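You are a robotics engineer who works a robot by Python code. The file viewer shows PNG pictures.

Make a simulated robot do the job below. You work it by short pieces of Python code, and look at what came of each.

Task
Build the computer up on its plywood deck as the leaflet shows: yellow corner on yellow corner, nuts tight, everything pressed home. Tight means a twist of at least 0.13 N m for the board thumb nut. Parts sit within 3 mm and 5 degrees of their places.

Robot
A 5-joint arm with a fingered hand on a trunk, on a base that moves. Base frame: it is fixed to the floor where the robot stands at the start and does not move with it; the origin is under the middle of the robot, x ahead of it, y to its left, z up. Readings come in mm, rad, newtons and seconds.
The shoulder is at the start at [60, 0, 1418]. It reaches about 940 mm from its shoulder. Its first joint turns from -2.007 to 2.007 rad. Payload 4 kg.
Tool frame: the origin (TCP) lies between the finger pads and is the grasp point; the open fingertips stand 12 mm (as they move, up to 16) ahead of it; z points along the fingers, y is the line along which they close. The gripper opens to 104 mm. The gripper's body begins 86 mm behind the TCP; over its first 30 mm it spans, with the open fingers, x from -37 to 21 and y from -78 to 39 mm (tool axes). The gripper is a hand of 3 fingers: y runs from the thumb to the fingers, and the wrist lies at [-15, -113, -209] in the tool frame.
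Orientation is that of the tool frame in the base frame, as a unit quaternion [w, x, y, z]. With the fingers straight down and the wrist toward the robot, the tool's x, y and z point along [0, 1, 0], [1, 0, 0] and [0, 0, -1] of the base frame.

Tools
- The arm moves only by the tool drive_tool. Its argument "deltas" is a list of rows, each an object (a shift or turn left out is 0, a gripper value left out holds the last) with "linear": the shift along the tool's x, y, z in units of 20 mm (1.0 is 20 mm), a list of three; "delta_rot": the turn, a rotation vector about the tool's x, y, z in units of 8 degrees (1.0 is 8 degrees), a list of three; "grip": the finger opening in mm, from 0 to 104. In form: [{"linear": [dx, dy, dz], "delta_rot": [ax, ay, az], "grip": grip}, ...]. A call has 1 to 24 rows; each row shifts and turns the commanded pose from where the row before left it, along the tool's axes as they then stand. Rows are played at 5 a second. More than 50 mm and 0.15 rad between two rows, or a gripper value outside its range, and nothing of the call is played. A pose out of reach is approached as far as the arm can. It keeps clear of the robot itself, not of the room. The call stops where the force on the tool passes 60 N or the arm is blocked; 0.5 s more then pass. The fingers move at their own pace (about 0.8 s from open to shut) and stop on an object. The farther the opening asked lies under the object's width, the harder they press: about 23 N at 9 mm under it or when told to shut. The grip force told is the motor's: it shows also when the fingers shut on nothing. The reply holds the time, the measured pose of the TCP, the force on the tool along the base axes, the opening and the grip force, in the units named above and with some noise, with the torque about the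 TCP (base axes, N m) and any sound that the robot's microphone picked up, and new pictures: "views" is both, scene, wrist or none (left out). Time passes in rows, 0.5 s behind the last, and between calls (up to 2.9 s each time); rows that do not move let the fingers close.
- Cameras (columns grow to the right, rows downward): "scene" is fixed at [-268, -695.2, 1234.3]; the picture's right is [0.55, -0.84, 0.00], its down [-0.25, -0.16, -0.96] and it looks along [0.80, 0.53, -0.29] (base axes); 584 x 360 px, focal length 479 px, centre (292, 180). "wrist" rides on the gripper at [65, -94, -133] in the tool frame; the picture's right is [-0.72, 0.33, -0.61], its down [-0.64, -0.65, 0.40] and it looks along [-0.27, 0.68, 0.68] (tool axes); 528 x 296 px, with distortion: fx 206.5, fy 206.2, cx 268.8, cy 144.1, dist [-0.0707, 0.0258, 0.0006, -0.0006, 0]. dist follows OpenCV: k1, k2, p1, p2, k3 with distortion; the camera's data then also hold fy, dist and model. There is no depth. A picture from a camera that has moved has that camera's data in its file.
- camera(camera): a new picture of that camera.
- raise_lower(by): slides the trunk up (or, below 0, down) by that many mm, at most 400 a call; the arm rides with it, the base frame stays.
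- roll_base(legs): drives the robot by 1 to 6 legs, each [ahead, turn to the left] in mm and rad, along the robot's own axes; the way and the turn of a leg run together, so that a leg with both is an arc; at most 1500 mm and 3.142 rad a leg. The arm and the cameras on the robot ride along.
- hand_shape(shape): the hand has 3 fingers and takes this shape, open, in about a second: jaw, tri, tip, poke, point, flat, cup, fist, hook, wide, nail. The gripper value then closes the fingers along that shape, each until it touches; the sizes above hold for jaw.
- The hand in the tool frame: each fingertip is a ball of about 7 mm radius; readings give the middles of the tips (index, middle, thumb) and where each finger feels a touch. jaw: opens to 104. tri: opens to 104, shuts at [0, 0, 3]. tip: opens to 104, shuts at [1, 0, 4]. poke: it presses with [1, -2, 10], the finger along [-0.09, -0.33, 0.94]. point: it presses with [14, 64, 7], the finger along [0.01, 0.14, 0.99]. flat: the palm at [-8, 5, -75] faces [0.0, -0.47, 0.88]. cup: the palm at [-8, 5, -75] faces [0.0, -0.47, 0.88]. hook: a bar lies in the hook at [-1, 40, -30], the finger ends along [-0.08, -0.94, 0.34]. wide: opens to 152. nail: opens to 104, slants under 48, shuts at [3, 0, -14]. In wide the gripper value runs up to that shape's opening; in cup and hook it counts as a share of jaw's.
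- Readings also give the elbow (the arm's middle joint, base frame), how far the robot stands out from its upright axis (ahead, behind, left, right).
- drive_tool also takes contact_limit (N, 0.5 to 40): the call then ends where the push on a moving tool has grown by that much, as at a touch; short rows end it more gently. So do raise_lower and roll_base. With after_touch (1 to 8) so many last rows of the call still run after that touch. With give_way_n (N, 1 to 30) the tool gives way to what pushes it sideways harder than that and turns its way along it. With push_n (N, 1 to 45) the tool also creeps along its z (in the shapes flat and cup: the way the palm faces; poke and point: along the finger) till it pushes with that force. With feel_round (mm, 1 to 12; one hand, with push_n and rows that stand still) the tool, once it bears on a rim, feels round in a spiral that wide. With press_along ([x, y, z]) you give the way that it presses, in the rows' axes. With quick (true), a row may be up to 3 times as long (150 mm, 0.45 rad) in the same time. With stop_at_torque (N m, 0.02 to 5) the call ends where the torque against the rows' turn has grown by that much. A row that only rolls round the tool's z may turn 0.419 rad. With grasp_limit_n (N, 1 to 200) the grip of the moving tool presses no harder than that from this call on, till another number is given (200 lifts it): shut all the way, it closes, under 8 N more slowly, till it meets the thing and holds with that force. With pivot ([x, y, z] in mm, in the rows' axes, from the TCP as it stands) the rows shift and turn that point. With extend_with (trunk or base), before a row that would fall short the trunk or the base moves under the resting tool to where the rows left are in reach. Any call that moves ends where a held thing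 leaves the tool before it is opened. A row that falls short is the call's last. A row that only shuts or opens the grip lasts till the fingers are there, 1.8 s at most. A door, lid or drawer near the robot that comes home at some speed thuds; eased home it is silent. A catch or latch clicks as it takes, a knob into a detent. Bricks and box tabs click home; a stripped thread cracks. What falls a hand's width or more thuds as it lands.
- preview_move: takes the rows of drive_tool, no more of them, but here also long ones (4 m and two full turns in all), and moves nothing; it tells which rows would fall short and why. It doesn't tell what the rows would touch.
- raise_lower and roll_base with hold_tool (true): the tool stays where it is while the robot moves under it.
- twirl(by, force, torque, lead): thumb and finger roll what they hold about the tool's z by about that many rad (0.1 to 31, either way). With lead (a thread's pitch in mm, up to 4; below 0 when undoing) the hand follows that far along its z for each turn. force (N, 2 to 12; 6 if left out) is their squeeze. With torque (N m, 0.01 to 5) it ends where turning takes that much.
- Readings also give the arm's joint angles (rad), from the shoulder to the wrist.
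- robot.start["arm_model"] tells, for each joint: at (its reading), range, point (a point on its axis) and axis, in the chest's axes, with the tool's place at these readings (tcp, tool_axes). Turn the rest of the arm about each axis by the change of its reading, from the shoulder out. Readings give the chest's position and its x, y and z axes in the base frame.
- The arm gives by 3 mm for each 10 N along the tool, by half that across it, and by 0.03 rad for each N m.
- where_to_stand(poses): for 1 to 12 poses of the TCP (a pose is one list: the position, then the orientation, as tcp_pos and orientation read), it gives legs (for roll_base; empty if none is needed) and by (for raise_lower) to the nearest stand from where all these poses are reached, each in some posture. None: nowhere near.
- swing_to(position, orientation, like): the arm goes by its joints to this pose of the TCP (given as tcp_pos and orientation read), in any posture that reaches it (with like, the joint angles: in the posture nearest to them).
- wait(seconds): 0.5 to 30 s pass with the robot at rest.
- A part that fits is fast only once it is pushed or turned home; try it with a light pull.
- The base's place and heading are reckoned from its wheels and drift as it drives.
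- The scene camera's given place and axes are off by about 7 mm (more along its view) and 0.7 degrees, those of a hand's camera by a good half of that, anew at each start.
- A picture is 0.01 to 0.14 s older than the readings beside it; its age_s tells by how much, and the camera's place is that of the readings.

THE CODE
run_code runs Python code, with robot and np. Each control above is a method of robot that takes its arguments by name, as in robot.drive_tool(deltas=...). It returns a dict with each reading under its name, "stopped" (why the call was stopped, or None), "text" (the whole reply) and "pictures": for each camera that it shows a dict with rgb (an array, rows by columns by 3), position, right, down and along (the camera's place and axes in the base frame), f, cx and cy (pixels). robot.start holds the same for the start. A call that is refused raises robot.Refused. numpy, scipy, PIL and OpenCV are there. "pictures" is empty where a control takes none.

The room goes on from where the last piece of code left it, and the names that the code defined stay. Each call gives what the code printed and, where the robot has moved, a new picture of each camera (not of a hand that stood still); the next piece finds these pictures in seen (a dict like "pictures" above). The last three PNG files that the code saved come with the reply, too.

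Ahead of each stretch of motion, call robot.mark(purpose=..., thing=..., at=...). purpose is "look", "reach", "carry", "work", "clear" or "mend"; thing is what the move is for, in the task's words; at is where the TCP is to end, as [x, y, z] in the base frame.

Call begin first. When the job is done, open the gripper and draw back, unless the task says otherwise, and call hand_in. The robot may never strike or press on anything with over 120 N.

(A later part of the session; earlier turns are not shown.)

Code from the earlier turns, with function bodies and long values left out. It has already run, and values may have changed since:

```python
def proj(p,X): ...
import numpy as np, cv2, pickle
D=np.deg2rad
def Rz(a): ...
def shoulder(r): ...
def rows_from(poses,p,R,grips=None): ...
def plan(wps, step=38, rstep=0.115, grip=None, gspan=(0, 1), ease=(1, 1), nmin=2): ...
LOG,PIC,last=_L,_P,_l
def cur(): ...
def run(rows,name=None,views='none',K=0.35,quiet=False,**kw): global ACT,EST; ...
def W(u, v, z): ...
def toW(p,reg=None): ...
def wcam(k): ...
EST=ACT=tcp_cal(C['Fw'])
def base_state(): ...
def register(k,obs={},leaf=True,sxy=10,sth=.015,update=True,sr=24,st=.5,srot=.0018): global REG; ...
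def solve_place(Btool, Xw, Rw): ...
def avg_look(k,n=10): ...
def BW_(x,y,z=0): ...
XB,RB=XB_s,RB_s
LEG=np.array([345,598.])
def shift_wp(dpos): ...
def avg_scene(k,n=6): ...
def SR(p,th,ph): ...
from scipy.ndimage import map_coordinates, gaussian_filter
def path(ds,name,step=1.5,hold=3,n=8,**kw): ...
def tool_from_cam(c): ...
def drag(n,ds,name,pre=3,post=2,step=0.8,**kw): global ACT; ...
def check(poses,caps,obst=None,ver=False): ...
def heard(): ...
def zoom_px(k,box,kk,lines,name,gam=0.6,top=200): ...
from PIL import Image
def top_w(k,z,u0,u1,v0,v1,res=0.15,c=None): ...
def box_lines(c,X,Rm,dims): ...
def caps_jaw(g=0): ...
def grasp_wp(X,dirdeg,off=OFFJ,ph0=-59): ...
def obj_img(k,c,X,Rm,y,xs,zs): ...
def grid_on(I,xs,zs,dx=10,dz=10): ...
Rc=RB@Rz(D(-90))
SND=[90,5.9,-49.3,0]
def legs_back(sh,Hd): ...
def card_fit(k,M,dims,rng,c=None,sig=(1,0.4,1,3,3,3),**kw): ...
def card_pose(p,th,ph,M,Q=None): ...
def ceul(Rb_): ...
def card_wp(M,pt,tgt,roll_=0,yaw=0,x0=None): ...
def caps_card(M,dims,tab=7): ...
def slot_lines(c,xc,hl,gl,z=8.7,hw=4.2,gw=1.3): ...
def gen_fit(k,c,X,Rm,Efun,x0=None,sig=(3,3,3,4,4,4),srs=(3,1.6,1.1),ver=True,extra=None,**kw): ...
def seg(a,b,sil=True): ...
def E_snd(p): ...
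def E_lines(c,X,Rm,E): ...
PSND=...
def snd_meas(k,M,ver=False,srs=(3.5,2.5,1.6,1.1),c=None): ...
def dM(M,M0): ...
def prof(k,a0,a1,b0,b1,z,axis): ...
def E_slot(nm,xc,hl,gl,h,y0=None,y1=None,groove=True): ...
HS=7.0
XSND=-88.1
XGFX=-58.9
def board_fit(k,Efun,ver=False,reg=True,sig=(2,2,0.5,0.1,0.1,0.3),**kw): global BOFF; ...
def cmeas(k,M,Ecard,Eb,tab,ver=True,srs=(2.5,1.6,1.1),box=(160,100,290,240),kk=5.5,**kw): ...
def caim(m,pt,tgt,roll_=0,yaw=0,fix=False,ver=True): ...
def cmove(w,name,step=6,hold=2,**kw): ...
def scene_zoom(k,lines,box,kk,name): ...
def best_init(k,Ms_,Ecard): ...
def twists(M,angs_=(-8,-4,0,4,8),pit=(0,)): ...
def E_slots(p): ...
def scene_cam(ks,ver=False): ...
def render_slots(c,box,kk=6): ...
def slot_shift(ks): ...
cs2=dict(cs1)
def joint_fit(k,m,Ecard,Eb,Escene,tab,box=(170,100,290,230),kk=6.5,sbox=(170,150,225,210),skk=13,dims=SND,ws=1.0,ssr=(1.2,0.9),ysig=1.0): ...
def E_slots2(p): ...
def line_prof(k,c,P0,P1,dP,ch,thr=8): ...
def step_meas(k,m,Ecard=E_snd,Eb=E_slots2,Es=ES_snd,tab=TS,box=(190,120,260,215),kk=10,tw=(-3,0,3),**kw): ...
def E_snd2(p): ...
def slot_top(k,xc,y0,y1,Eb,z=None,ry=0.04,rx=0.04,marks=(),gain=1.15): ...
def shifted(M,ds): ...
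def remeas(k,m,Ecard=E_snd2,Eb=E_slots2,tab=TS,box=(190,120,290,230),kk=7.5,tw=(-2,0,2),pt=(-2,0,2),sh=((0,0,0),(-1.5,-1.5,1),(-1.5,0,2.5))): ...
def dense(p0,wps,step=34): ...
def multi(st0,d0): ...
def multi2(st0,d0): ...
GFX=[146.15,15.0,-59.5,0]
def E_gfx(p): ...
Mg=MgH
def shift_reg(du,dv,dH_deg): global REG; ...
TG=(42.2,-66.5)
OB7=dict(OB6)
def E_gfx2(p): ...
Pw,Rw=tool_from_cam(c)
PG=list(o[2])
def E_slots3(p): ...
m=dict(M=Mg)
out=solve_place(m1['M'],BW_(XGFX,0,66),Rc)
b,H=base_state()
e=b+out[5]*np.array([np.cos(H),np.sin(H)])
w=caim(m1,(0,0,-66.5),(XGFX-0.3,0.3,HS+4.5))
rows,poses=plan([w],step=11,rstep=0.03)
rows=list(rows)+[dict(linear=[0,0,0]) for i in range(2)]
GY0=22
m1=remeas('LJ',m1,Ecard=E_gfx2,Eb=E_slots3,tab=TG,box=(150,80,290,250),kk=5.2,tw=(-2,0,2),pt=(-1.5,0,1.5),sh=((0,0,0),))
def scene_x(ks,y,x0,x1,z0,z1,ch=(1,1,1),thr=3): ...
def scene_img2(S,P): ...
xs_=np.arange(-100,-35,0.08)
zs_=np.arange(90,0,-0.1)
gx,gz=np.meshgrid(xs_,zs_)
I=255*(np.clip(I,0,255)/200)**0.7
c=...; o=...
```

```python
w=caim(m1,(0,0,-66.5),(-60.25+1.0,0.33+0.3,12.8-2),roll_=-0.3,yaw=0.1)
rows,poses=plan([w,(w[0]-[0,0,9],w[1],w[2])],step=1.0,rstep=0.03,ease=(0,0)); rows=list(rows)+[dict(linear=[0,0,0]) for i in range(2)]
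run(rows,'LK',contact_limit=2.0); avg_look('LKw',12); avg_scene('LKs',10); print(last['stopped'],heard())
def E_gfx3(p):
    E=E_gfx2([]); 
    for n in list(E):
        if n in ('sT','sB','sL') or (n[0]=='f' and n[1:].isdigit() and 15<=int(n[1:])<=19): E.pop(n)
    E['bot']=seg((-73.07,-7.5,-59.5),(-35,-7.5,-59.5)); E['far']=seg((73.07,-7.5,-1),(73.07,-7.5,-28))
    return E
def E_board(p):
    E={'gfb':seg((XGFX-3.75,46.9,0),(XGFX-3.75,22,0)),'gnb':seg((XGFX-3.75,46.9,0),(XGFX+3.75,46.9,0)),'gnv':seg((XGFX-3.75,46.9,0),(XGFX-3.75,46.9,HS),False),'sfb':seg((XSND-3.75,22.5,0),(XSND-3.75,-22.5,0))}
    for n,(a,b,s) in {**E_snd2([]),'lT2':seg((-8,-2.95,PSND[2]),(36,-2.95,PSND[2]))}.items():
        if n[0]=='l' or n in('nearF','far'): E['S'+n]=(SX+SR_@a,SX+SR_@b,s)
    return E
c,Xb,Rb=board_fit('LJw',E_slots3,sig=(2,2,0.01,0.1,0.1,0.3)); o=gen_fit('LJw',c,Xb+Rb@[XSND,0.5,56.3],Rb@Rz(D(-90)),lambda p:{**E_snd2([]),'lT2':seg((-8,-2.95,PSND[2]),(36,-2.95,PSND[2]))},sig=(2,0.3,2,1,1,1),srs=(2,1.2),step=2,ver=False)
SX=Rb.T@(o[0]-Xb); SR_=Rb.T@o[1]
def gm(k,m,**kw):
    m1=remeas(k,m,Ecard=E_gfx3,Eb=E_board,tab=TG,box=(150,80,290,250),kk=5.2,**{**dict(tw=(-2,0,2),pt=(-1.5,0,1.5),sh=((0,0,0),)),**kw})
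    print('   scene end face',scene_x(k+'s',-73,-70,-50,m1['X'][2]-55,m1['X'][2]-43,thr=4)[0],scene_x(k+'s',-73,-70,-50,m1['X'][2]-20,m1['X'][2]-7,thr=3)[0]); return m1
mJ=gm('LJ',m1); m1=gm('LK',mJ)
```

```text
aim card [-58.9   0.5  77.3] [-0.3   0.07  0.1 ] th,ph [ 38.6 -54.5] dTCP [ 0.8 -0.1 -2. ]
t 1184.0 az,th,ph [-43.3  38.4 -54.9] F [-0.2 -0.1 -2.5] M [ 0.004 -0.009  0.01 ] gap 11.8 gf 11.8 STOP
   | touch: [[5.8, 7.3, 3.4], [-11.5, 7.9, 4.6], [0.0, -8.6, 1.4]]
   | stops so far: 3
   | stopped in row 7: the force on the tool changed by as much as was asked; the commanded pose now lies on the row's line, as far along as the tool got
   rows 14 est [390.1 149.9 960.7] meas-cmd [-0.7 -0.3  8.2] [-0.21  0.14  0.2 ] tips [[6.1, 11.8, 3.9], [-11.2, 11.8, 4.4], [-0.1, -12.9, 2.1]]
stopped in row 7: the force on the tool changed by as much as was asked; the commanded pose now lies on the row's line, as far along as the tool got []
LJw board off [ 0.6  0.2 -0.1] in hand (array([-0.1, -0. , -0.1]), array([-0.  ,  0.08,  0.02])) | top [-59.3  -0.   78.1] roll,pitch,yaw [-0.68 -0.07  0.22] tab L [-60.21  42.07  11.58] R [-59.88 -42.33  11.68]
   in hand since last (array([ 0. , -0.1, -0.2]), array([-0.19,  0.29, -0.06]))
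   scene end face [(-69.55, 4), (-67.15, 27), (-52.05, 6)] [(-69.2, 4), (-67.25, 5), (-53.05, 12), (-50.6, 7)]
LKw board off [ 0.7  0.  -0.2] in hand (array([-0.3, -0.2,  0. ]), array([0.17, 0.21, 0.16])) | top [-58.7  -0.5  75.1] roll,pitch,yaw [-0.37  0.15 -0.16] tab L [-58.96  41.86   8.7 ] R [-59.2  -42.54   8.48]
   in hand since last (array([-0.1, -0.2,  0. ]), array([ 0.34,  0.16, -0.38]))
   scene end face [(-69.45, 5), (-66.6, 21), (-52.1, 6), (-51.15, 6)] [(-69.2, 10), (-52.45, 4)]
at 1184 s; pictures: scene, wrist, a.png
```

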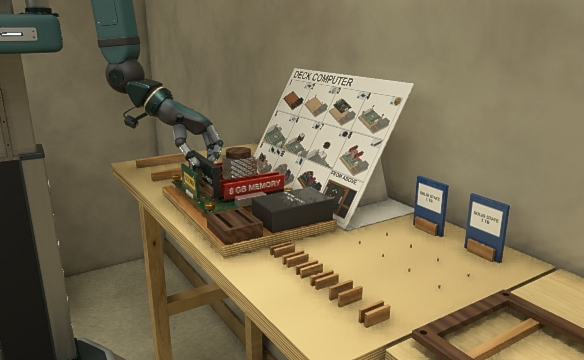

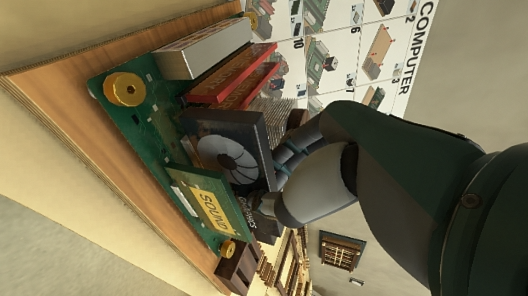

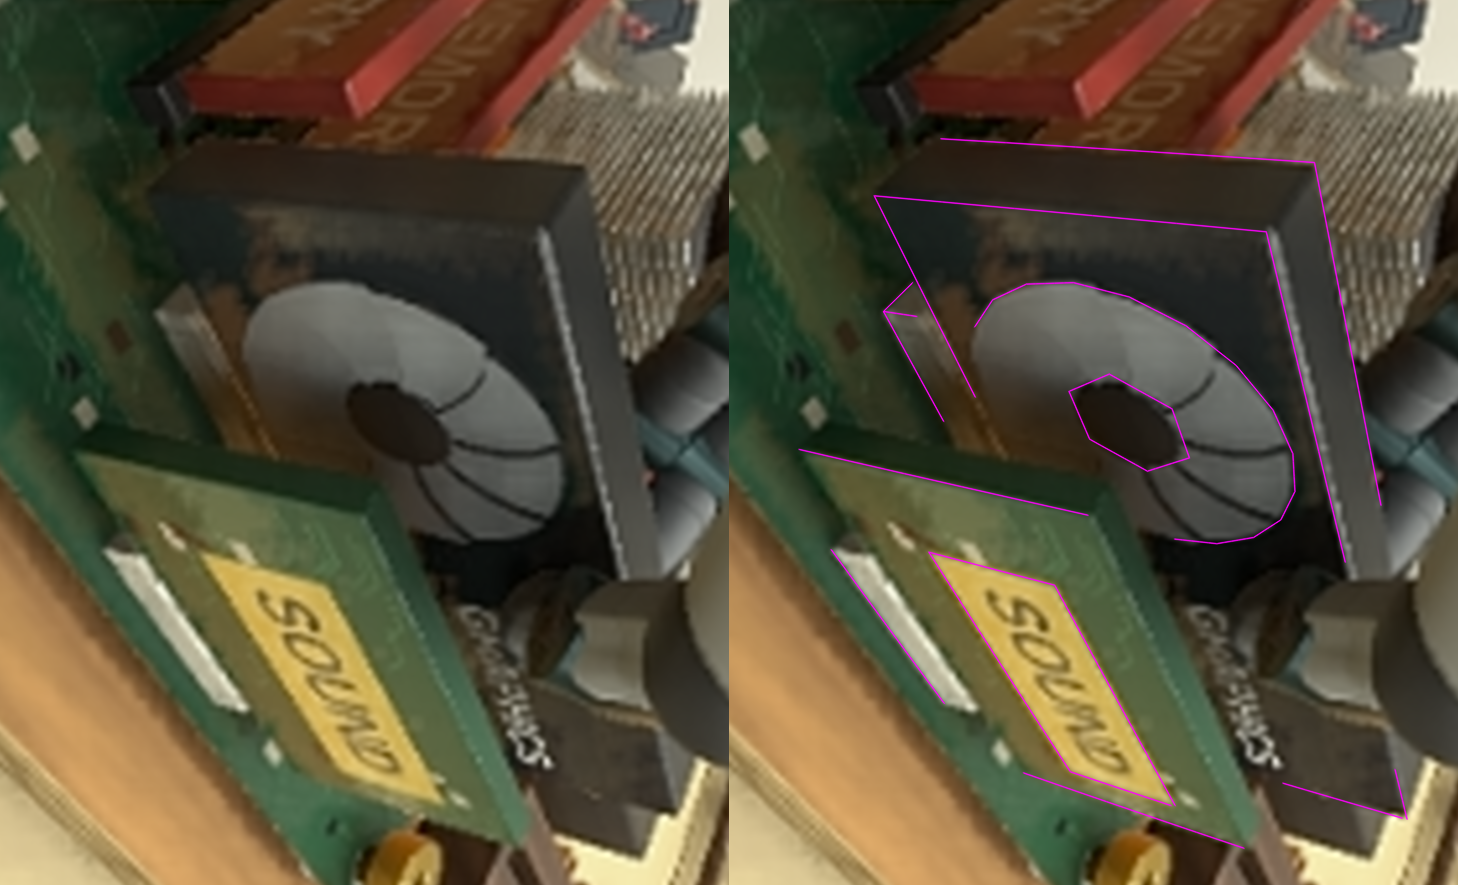

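```python
path([(0.1,0.7,0.2)],None,step=1.0,hold=1)
drag(2,[],'LL',pre=6,post=0); print(heard()); avg_scene('LLs',8)
m2=gm('LL',m1)
```

```text
t 1184.4 az,th,ph [-43.1  38.4 -54.9] F [ 0.1 -0.1 -0.9] M [ 0.011  0.026 -0.02 ] gap 11.8 gf 12.5 
   | touch: [[5.6, 7.8, 4.0], [-11.1, 6.9, 4.7], [0.4, -8.5, 2.2]]
   | stops so far: 3
   rows 2 est [390.4 150.4 960.8] meas-cmd [ 0.7 -0.4 -0.1] [ 0.04 -0.03  0.07] tips [[6.1, 11.8, 3.9], [-11.2, 11.8, 4.4], [-0.1, -12.9, 2.1]]
t 1185.8 az,th,ph [-43.1  38.4 -54.9] F [ 0.3 -1.4 -0.3] M [-0.042 -0.029 -0.01 ] gap 12.4 gf 11.8 
   | mean force: [-0.06, -0.87, 0.29]
   | touch: [[6.0, 7.0, 3.7], [-11.5, 7.4, 4.1], [0.1, -8.1, 1.8]]
   | stops so far: 3
   tips [[5.3, 11.4, 3.5], [-11.2, 11.8, 4.4], [-0.1, -12.9, 2.1]]
['mean force: [-0.06, -0.87, 0.29]']
LLw board off [ 0.7  0.1 -0.2] in hand (array([ 0.1,  0.1, -0.1]), array([-0.05, -0.01, -0.  ])) | top [-58.5   1.4  75.3] roll,pitch,yaw [-0.58 -0.58  0.04] tab L [-59.18  42.9    8.43] R [-59.12 -41.49   9.28]
   in hand since last (array([-0.9, -0. ,  0.6]), array([-0.32, -0.71,  0.14]))
   scene end face [(-66.65, 18), (-51.6, 6)] [(-69.2, 8), (-65.2, 4), (-50.65, 3)]
at 1186 s; pictures: scene, wrist, a.png
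```

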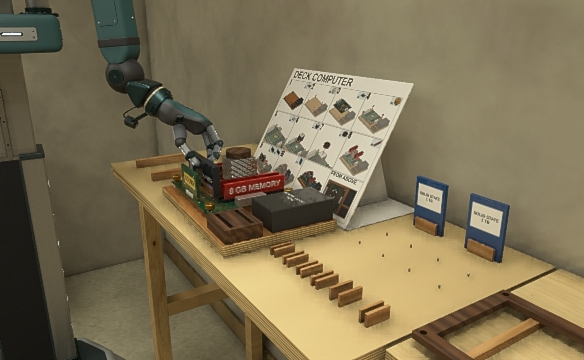

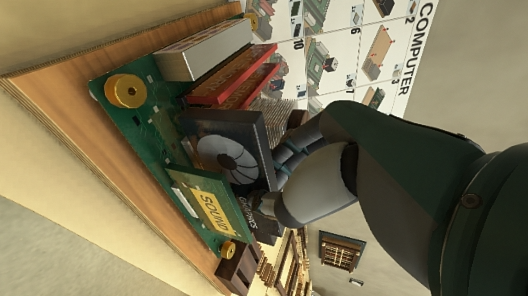

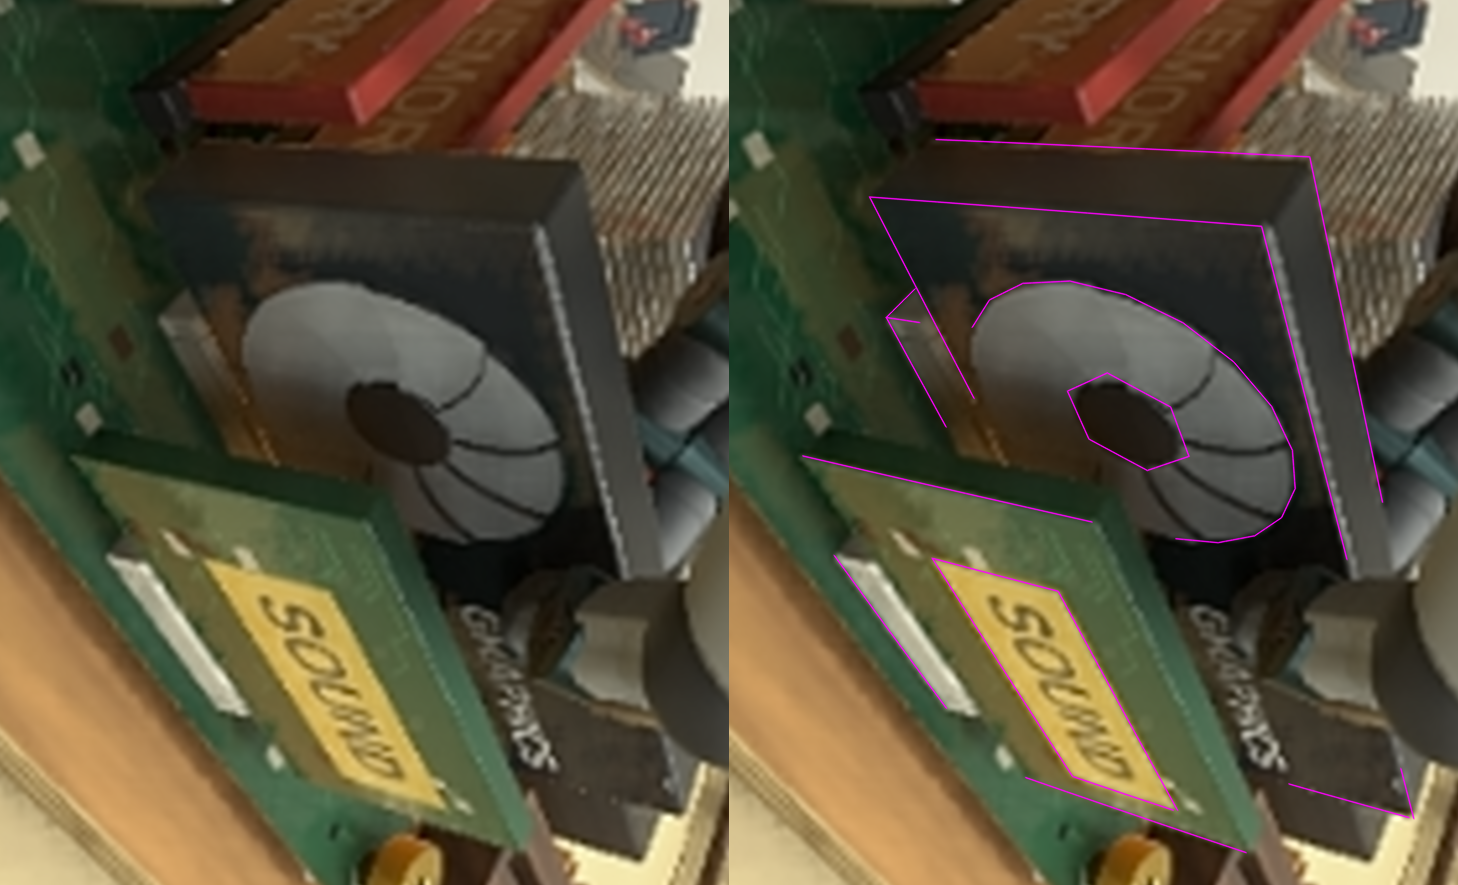

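```python
robot.mark(purpose='work',thing='graphics card',at=[float(x) for x in shift_wp((0,0,-8))[0]])
drag(9,[(-0.4,0.4,0)],'LM',pre=0,post=5,step=0.5); print(heard()); avg_scene('LMs',8)
m3=gm('LM',m2,sh=((0,0,0),(-1,0,1.5)))
def scene_z(ks,y,x0,x1,z0,z1,thr=3):
    S=PIC[ks]['f32']; xs_=np.arange(x0,x1,0.5); zs_=np.arange(z0,z1,0.05); gz,gx=np.meshgrid(zs_,xs_)
    I=scene_img2(S,XB+np.stack([gx,0*gx+y,gz],-1)@RB.T).mean(0); g=np.linalg.norm(np.gradient(gaussian_filter(I,(6,0)),axis=0),axis=1)*20
    return [(float(round(zs_[i],2)),int(g[i])) for i in range(1,len(g)-1) if g[i]>g[i-1] and g[i]>=g[i+1] and g[i]>thr]
def scene_top(ks,y0,y1,xb,z0,z1):
    S=PIC[ks]['f32']; ys_=np.arange(y0,y1,0.5); zs_=np.arange(z0,z1,0.05); gz,gy=np.meshgrid(zs_,ys_)
    I=scene_img2(S,XB+np.stack([0*gy+xb,gy,gz],-1)@RB.T).mean(0); g=np.linalg.norm(np.gradient(gaussian_filter(I,(6,0)),axis=0),axis=1)*20
    return float(zs_[np.argmax(g)].round(2))
for k in ('LJs','LKs','LLs','LMs'): print(k,'right top',scene_z(k,-73,-63,-55,62,82),'left back edge',scene_top(k,25,60,-51.9,62,86))
```

```text
t 1187.5 az,th,ph [-43.1  38.3 -54.9] F [-0.5 -2.2  7.3] M [ 0.017 -0.015 -0.03 ] gap 12.6 gf 11.8 
   | mean force: [-0.06, -1.91, 5.84]
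   | touch: [[6.9, 7.5, 4.3], [-10.7, 6.9, 3.9], [-0.5, -8.0, 2.5]]
   | stops so far: 3
   tips [[5.3, 11.4, 3.5], [-11.2, 11.8, 4.4], [-0.9, -12.1, 2.6]]
['mean force: [-0.06, -1.91, 5.84]']
LMw board off [ 0.7  0.1 -0.2] in hand (array([ 0.3,  0.2, -0.1]), array([-0.11, -0.01, -0.05])) | top [-58.2   0.7  73.9] roll,pitch,yaw [-0.93  0.33  0.04] tab L [-59.27  43.34   7.64] R [-59.22 -41.06   7.14]
   in hand since last (array([0.4, 0.1, 0.8]), array([-0.49,  1.04,  0.03]))
   scene end face [(-66.2, 19), (-51.65, 6)] [(-65.5, 13), (-62.85, 4), (-53.55, 3), (-51.25, 12)]
LJs right top [(76.4, 18), (79.35, 8), (81.45, 35)] left back edge 77.1
LKs right top [(72.6, 19), (77.9, 13), (81.3, 54)] left back edge 74.8
LLs right top [(73.8, 17), (77.7, 9), (81.35, 53)] left back edge 74.5
LMs right top [(71.05, 17), (77.9, 13), (81.2, 46)] left back edge 74.1
at 1187 s; pictures: scene, wrist, a.png
```

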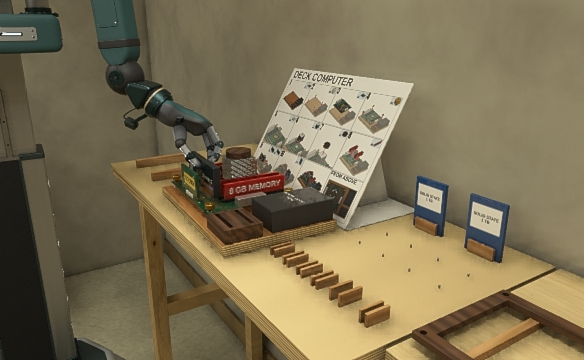

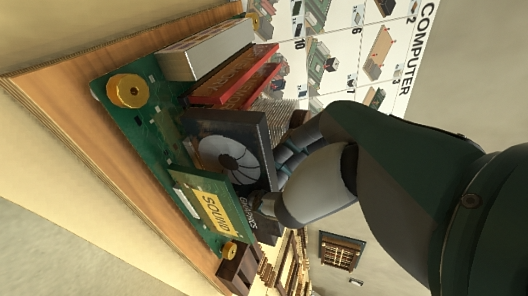

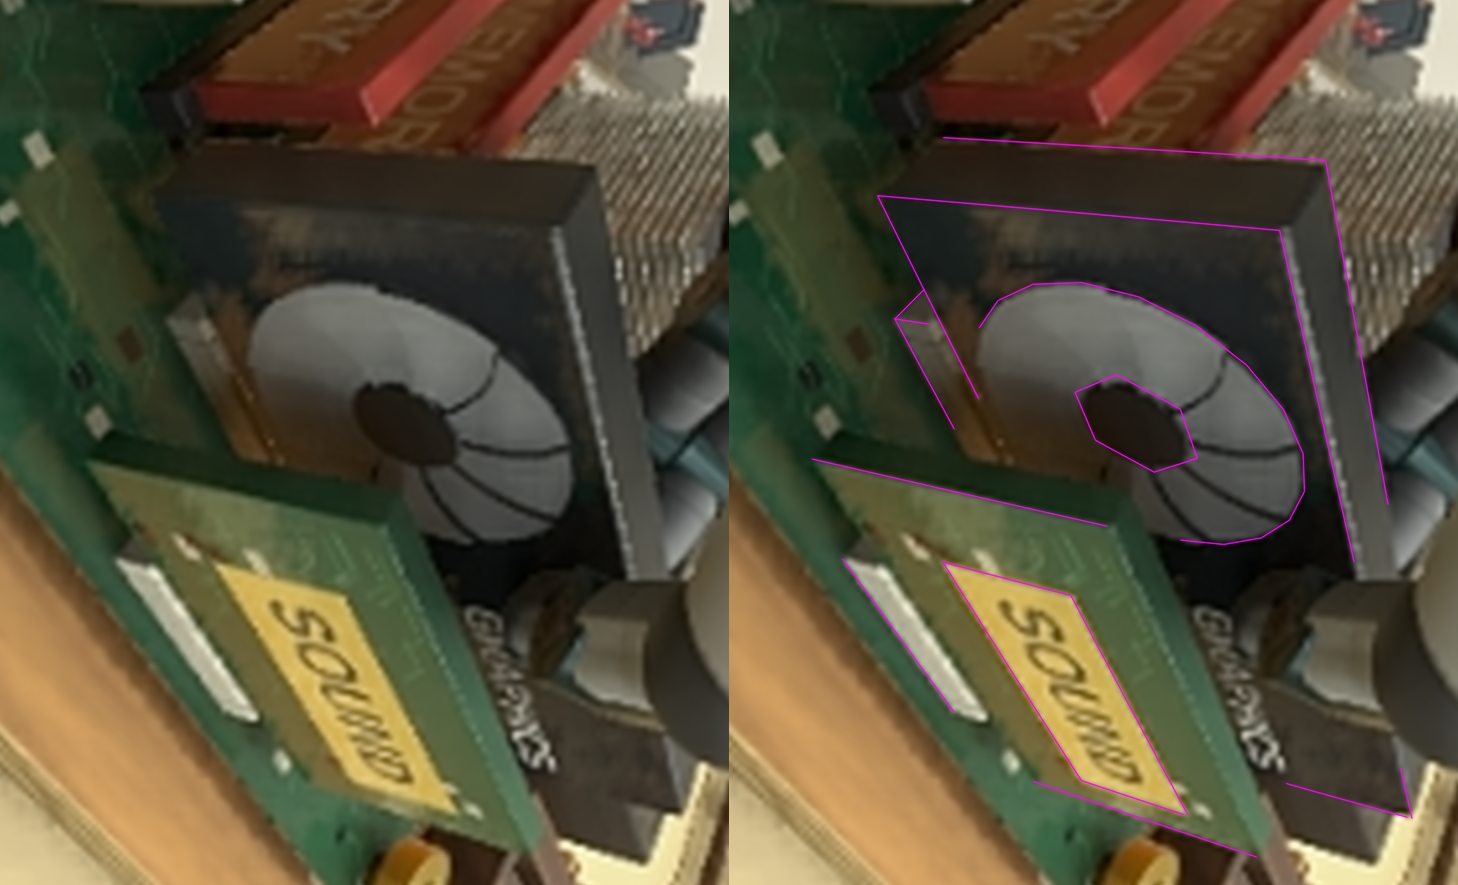

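```python
drag(20,[(-0.9,0.2,0)],'LN',pre=0,post=5,step=0.5,grasp_limit_n=19); print(heard(),last['touch']); avg_scene('LNs',8)
m4=gm('LN',m3,sh=((0,0,0),(-1.5,0,2.5)),pt=(-2,0,2))
for k in ('LNs',): print(k,'right top',scene_z(k,-73,-63,-55,60,76),'left back edge',scene_top(k,25,60,-51.9,62,86))
```

```text
t 1189.0 az,th,ph [-43.3  37.8 -55. ] F [ 1.  -6.4 16.3] M [ 0.005 -0.063 -0.1  ] gap 10.9 gf 19.0 
   | mean force: [-0.98, -5.34, 15.56]
   | touch: [[7.4, 7.2, 4.1], [-11.8, 7.0, 3.7], [-0.9, -7.7, 2.4]]
   | stops so far: 3
   tips [[6.6, 11.2, 3.9], [-12.2, 12.0, 3.9], [-2.2, -12.8, 1.9]]
['mean force: [-0.98, -5.34, 15.56]'] [[7.4, 7.2, 4.1], [-11.8, 7.0, 3.7], [-0.9, -7.7, 2.4]]
LNw board off [ 0.8  0.1 -0. ] in hand (array([ 0.1,  0.1, -0.1]), array([-0.07, -0.02, -0.01])) | top [-58.4  -1.8  71.4] roll,pitch,yaw [-0.61  3.17  0.43] tab L [-59.42  43.97   7.34] R [-58.82 -40.3    2.66]
   in hand since last (array([ 1.2, -0.5,  1.2]), array([-0.  ,  3.08,  0.44]))
   scene end face [(-65.65, 25), (-51.35, 6)] [(-67.7, 16), (-65.1, 7), (-50.9, 5)]
LNs right top [(61.8, 3), (64.6, 21), (67.35, 5), (69.65, 3), (71.8, 12), (74.1, 33), (75.65, 9)] left back edge 73.5
at 1189 s; pictures: scene, wrist, a.png
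```

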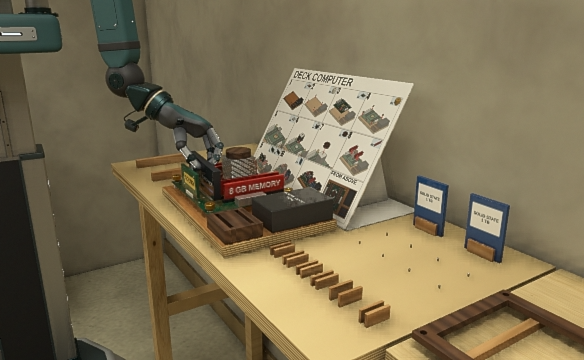

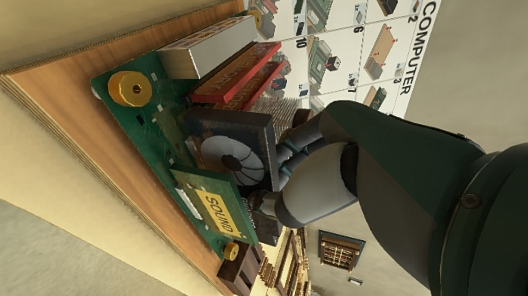

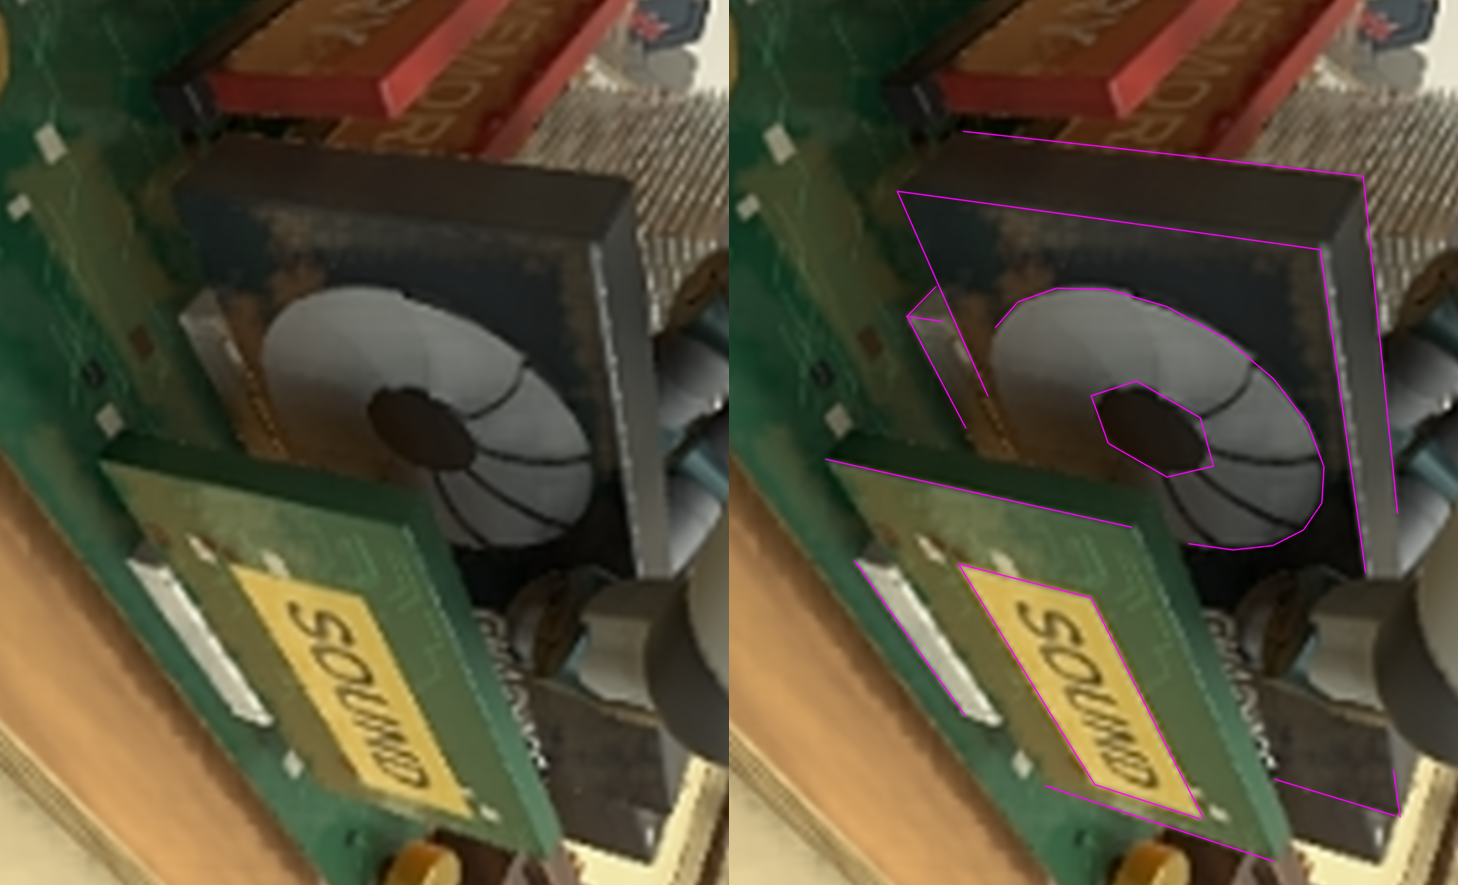

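```python
drag(5,[(0.2,-4.8,0)],'LO',pre=1,post=3,step=0.8,grasp_limit_n=17); print(heard(),last['touch']); avg_scene('LOs',8)
m5=gm('LO',m4,sh=((0,0,0),(1,0,-1.5)),pt=(-2,0,2))
for k in ('LOs',): print(k,'right top',scene_z(k,-73,-63,-55,60,76),'left back edge',scene_top(k,25,60,-51.9,62,86))
```

```text
t 1191.4 az,th,ph [-43.3  38.5 -55.1] F [ 0.5 -0.1  2.3] M [ 0.043 -0.025  0.03 ] gap 10.1 gf 17.1 
   | mean force: [-0.18, -0.22, 3.22]
   | touch: [[6.0, 6.6, 3.7], [-10.7, 6.5, 3.6], [-0.2, -9.3, 2.4]]
   | stops so far: 3
   tips [[5.8, 11.2, 4.1], [-10.8, 10.6, 3.5], [0.8, -13.6, 2.9]]
['mean force: [-0.18, -0.22, 3.22]'] [[6.0, 6.6, 3.7], [-10.7, 6.5, 3.6], [-0.2, -9.3, 2.4]]
LOw board off [0.8 0.1 0. ] in hand (array([-0.2, -0.2, -0. ]), array([ 0.01,  0.11, -0.12])) | top [-59.9  -2.6  71.2] roll,pitch,yaw [ 0.23  2.67 -0.42] tab L [-59.32  42.68   6.76] R [-59.93 -41.63   2.83]
   in hand since last (array([-0. , -0.7, -1.7]), array([ 1.5 , -0.79, -0.77]))
   scene end face [(-66.85, 21), (-52.15, 6)] [(-69.3, 6), (-65.6, 4), (-51.8, 4)]
LOs right top [(64.5, 18), (67.3, 3), (71.9, 14), (74.25, 31), (75.65, 5)] left back edge 72.05
at 1191 s; pictures: scene, wrist, a.png
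```

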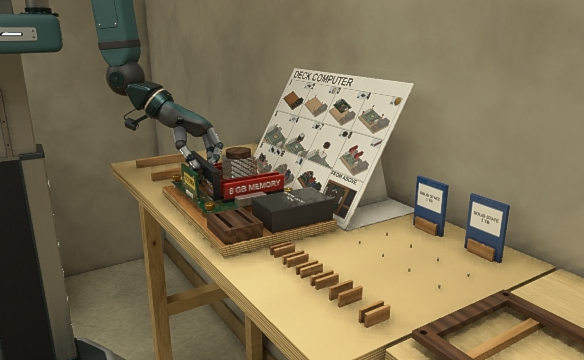

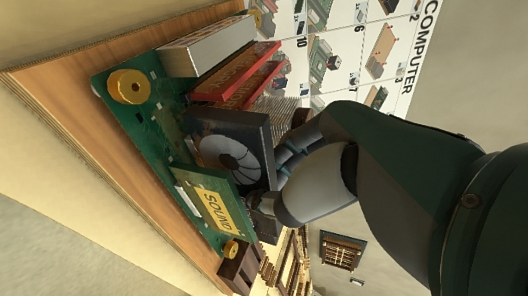

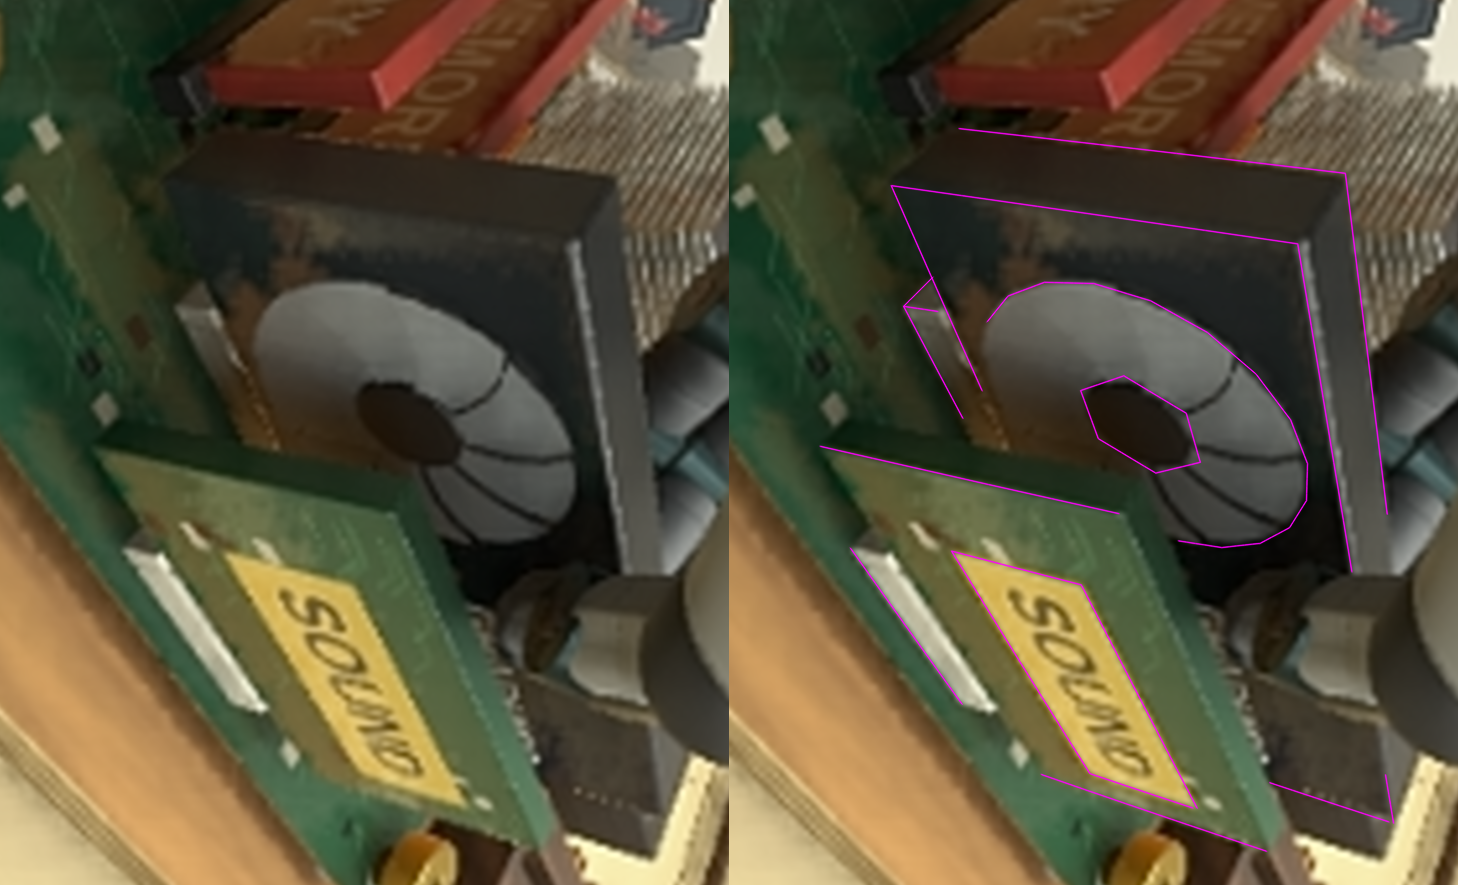

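```python
drag(28,[(-0.6,2.4,0)],'LP',pre=3,post=3,step=0.8,grasp_limit_n=21); print(heard(),last['touch'],last['stopped']); avg_scene('LPs',8)
m6=gm('LP',m5,sh=((0,0,0),(-1.5,0,2.5)),pt=(-3,0,3))
for k in ('LPs',): print(k,'right top',scene_z(k,-73,-63,-55,58,72),'left back edge',scene_top(k,25,60,-51.9,60,80))
scene_zoom('LPs',box_lines(cs2,XB+RB@m6['X'],RB@m6['R'],GFX),(172,140,232,210),12,'b.png')
```

```text
t 1193.6 az,th,ph [-43.3  37.8 -54.9] F [ 2.3  6.  24.9] M [-0.095 -0.084 -0.11 ] gap 12.0 gf 20.8 
   | mean force: [2.91, 3.02, 22.75]
   | touch: [[5.1, 7.5, 2.6], [-11.2, 6.9, 3.3], [-3.5, -7.9, 2.7]]
   | heard: snap
   | stops so far: 3
   tips [[4.5, 11.1, 2.3], [-11.7, 11.1, 2.5], [-2.8, -13.2, 1.7]]
['mean force: [2.91, 3.02, 22.75]', 'heard: snap'] [[5.1, 7.5, 2.6], [-11.2, 6.9, 3.3], [-3.5, -7.9, 2.7]] None
LPw board off [ 0.9 -0.1 -0.2] in hand (array([ 0. ,  0.2, -0.1]), array([-0.23, -0.23, -0.26])) | top [-59.    1.2  68.7] roll,pitch,yaw [-0.35 -0.08  0.14] tab L [-59.47  43.28   2.11] R [-59.27 -41.12   2.23]
   in hand since last (array([-1. ,  0.8,  3.4]), array([-1.27, -2.27,  0.48]))
   scene end face [(-69.4, 5), (-66.15, 16), (-51.55, 5)] [(-65.9, 9), (-50.95, 4)]
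LPs right top [(63.8, 3), (66.75, 18), (71.4, 10)] left back edge 68.1
at 1194 s; pictures: scene, wrist, a.png, b.png
```

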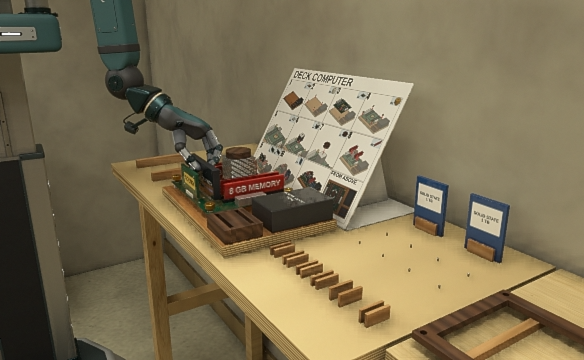

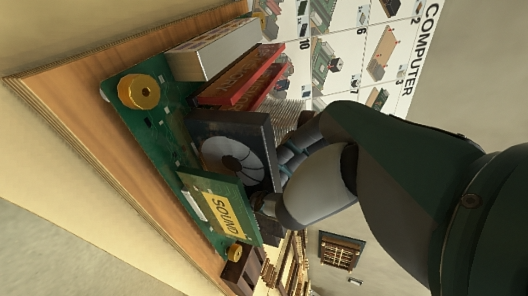

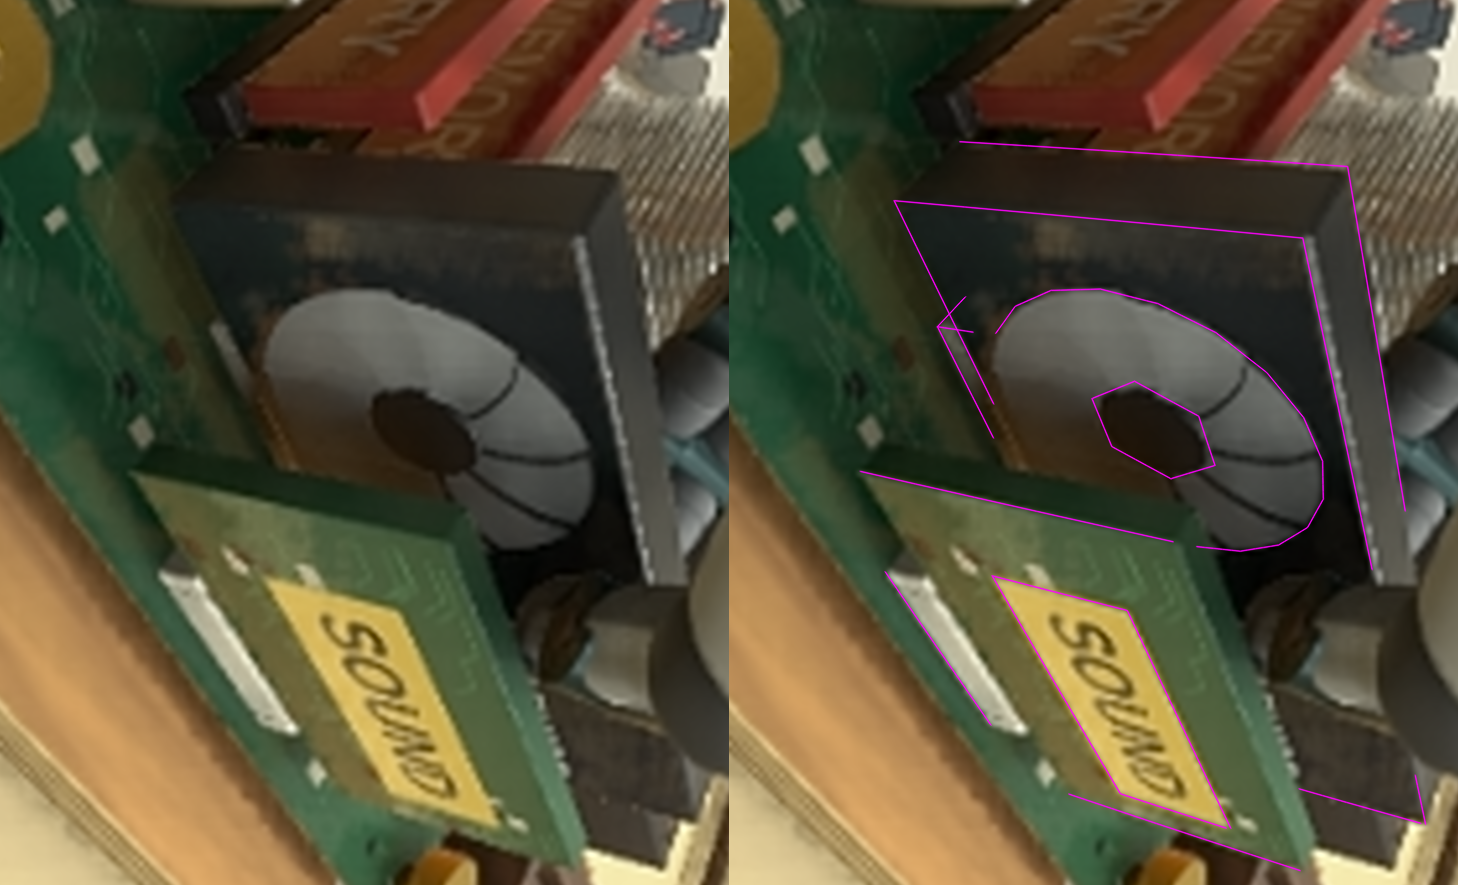

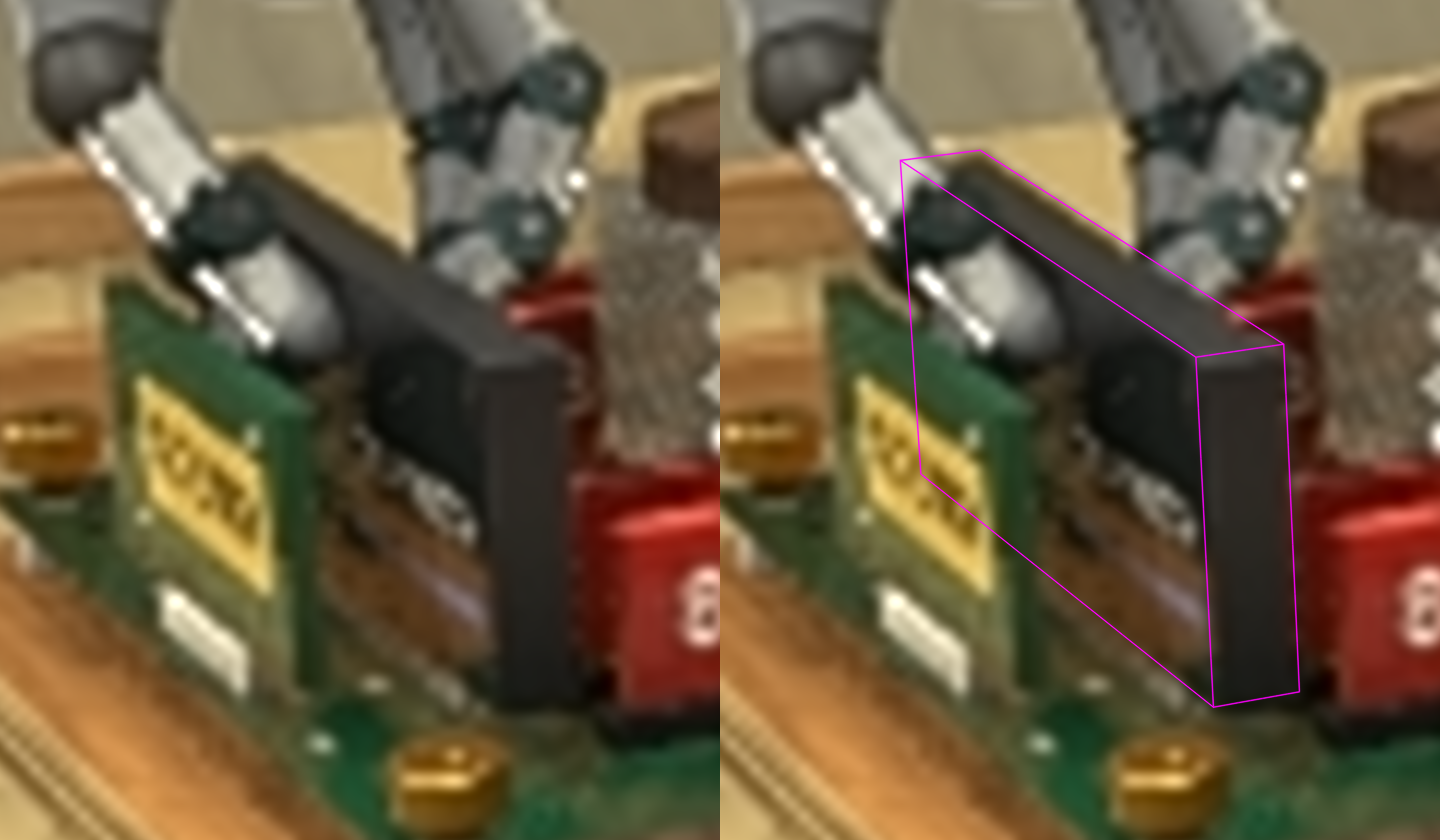

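```python
robot.mark(purpose='clear',thing='graphics card',at=[float(x) for x in shift_wp((0,0,60))[0]])
drag(1.5,[(0.8,2.0,0)],'LQ',pre=0,post=3,step=0.8,grasp_limit_n=12); print(heard())
register('LQw'); ACT=EST
sh=toW(shoulder(last)); b,H=base_state()
def reach_ok(j1,r,z,th,ph):
    al=H+D(j1); P=W(sh[0]+r*np.cos(al),sh[1]+r*np.sin(al),z); 
    p,R,a=cur(); mid=W(sh[0]+600*np.cos(al),sh[1]+600*np.sin(al),1030)
    poses=[(p+[0,0,60],SR(p+[0,0,60],40,-50)),(mid,SR(mid,th,ph)),(P,SR(P,th,ph))]
    t=robot.preview_move(deltas=list(rows_from(poses,p,R)))['text'].split('\n')[0]; return t[:150]
for j1 in (93,60):
  for r_,z in ((380,1040),(420,1040),(460,1040),(380,975),(350,975),(720,950),(720,1040),(745,1000)):
    print(j1,r_,z,reach_ok(j1,r_,z,53,0))
A=top_w('LIw',908,310,420,-105,15,res=0.2); B=top_w('LGw',908,310,420,-105,15,res=0.2); 
Image.fromarray(np.hstack([A,B])).save('a.png')
for k in PIC:
    if k.endswith('w') and k[0] in 'IJKL':
        try:
            c=wcam(k); q=np.ravel(proj(c,np.array([[362,-42,908.]]))); d=np.array([362,-42,908.])-c['position']
            if 30<q[0]<250 and 30<q[1]<270 and d@c['along']>0: print(k,c['position'].round(0),q.round(0),end=' | ')
        except Exception as e: pass
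```

```text
t 1195.0 az,th,ph [-43.2  38.6 -54.9] F [-0.2 -0.5  0.4] M [ 0.015  0.017 -0.02 ] gap 11.9 gf 11.9 
   | mean force: [0.09, -0.12, 1.9]
   | touch: [[5.0, 6.8, 4.1], [-11.6, 7.2, 3.4], [-1.7, -7.6, 2.6]]
   | stops so far: 3
   tips [[5.0, 11.2, 3.7], [-11.2, 12.3, 4.5], [-2.8, -12.7, 2.0]]
['mean force: [0.09, -0.12, 1.9]']
reg LQw leaf 38 drift [ 0.4 -0.3] -0.1 extra [-0.22 -0.03  0.08] [ 0.2 -0.1  0.7] rms 0.04 []
   tcp [390.1 152.  952.4] shoulder [   3.2  540.2 1358.1] H -93.25
93 380 1040 would fall short: row 2 (row 2: the arm can't take that pose from this posture; short by 382.0 mm and 0.524 rad; another posture of the arm reaches th
93 420 1040 would fall short: row 2 (row 2: the arm can't take that pose from this posture; short by 382.0 mm and 0.524 rad; another posture of the arm reaches th
93 460 1040 would fall short: row 2 (row 2: the arm can't take that pose from this posture; short by 382.0 mm and 0.524 rad; another posture of the arm reaches th
93 380 975 would fall short: row 2 (row 2: the arm can't take that pose from this posture; short by 382.0 mm and 0.524 rad; another posture of the arm reaches th
93 350 975 would fall short: row 2, 3 (row 2: the arm can't take that pose from this posture; short by 382.0 mm and 0.524 rad; the last pose is in reach with the
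93 720 950 would fall short: row 2 (row 2: the arm can't take that pose from this posture; short by 382.0 mm and 0.524 rad; another posture of the arm reaches th
93 720 1040 would fall short: row 2 (row 2: the arm can't take that pose from this posture; short by 382.0 mm and 0.524 rad; another posture of the arm reaches th
93 745 1000 would fall short: row 2 (row 2: the arm can't take that pose from this posture; short by 382.0 mm and 0.524 rad; another posture of the arm reaches th
60 380 1040 would fall short: row 2 (row 2: the arm can't take that pose from this posture; short by 89.0 mm and 0.541 rad; another posture of the arm reaches the
60 420 1040 would fall short: row 2 (row 2: the arm can't take that pose from this posture; short by 89.0 mm and 0.541 rad; another posture of the arm reaches the
60 460 1040 would fall short: row 2 (row 2: the arm can't take that pose from this posture; short by 89.0 mm and 0.541 rad; another posture of the arm reaches the
60 380 975 would fall short: row 2 (row 2: the arm can't take that pose from this posture; short by 89.0 mm and 0.541 rad; another posture of the arm reaches the
60 350 975 would fall short: row 2, 3 (row 2: the arm can't take that pose from this posture; short by 89.0 mm and 0.541 rad; the last pose is in reach with the 
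60 720 950 would fall short: row 2 (row 2: the arm can't take that pose from this posture; short by 89.0 mm and 0.541 rad; another posture of the arm reaches the
60 720 1040 would fall short: row 2 (row 2: the arm can't take that pose from this posture; short by 89.0 mm and 0.541 rad; another posture of the arm reaches the
60 745 1000 would fall short: row 2 (row 2: the arm can't take that pose from this posture; short by 89.0 mm and 0.541 rad; another posture of the arm reaches the
KOw [ 267.  294. 1019.] [238. 245.] | KPw [ 267.  294. 1019.] [238. 245.] | KRw [266. 267. 988.] [248. 238.] | LGw [ 288. -356. 1126.] [217.  41.] | LIw [ 303.  292. 1086.] [218. 255.] | LJw [ 300.  294. 1028.] [247. 267.] | LKw [ 301.  293. 1025.] [249. 268.] | LLw [ 301.  294. 1024.] [249. 268.] | LMw [ 301.  294. 1021.] [250. 269.] |
at 1195 s; pictures: scene, wrist, a.png
```

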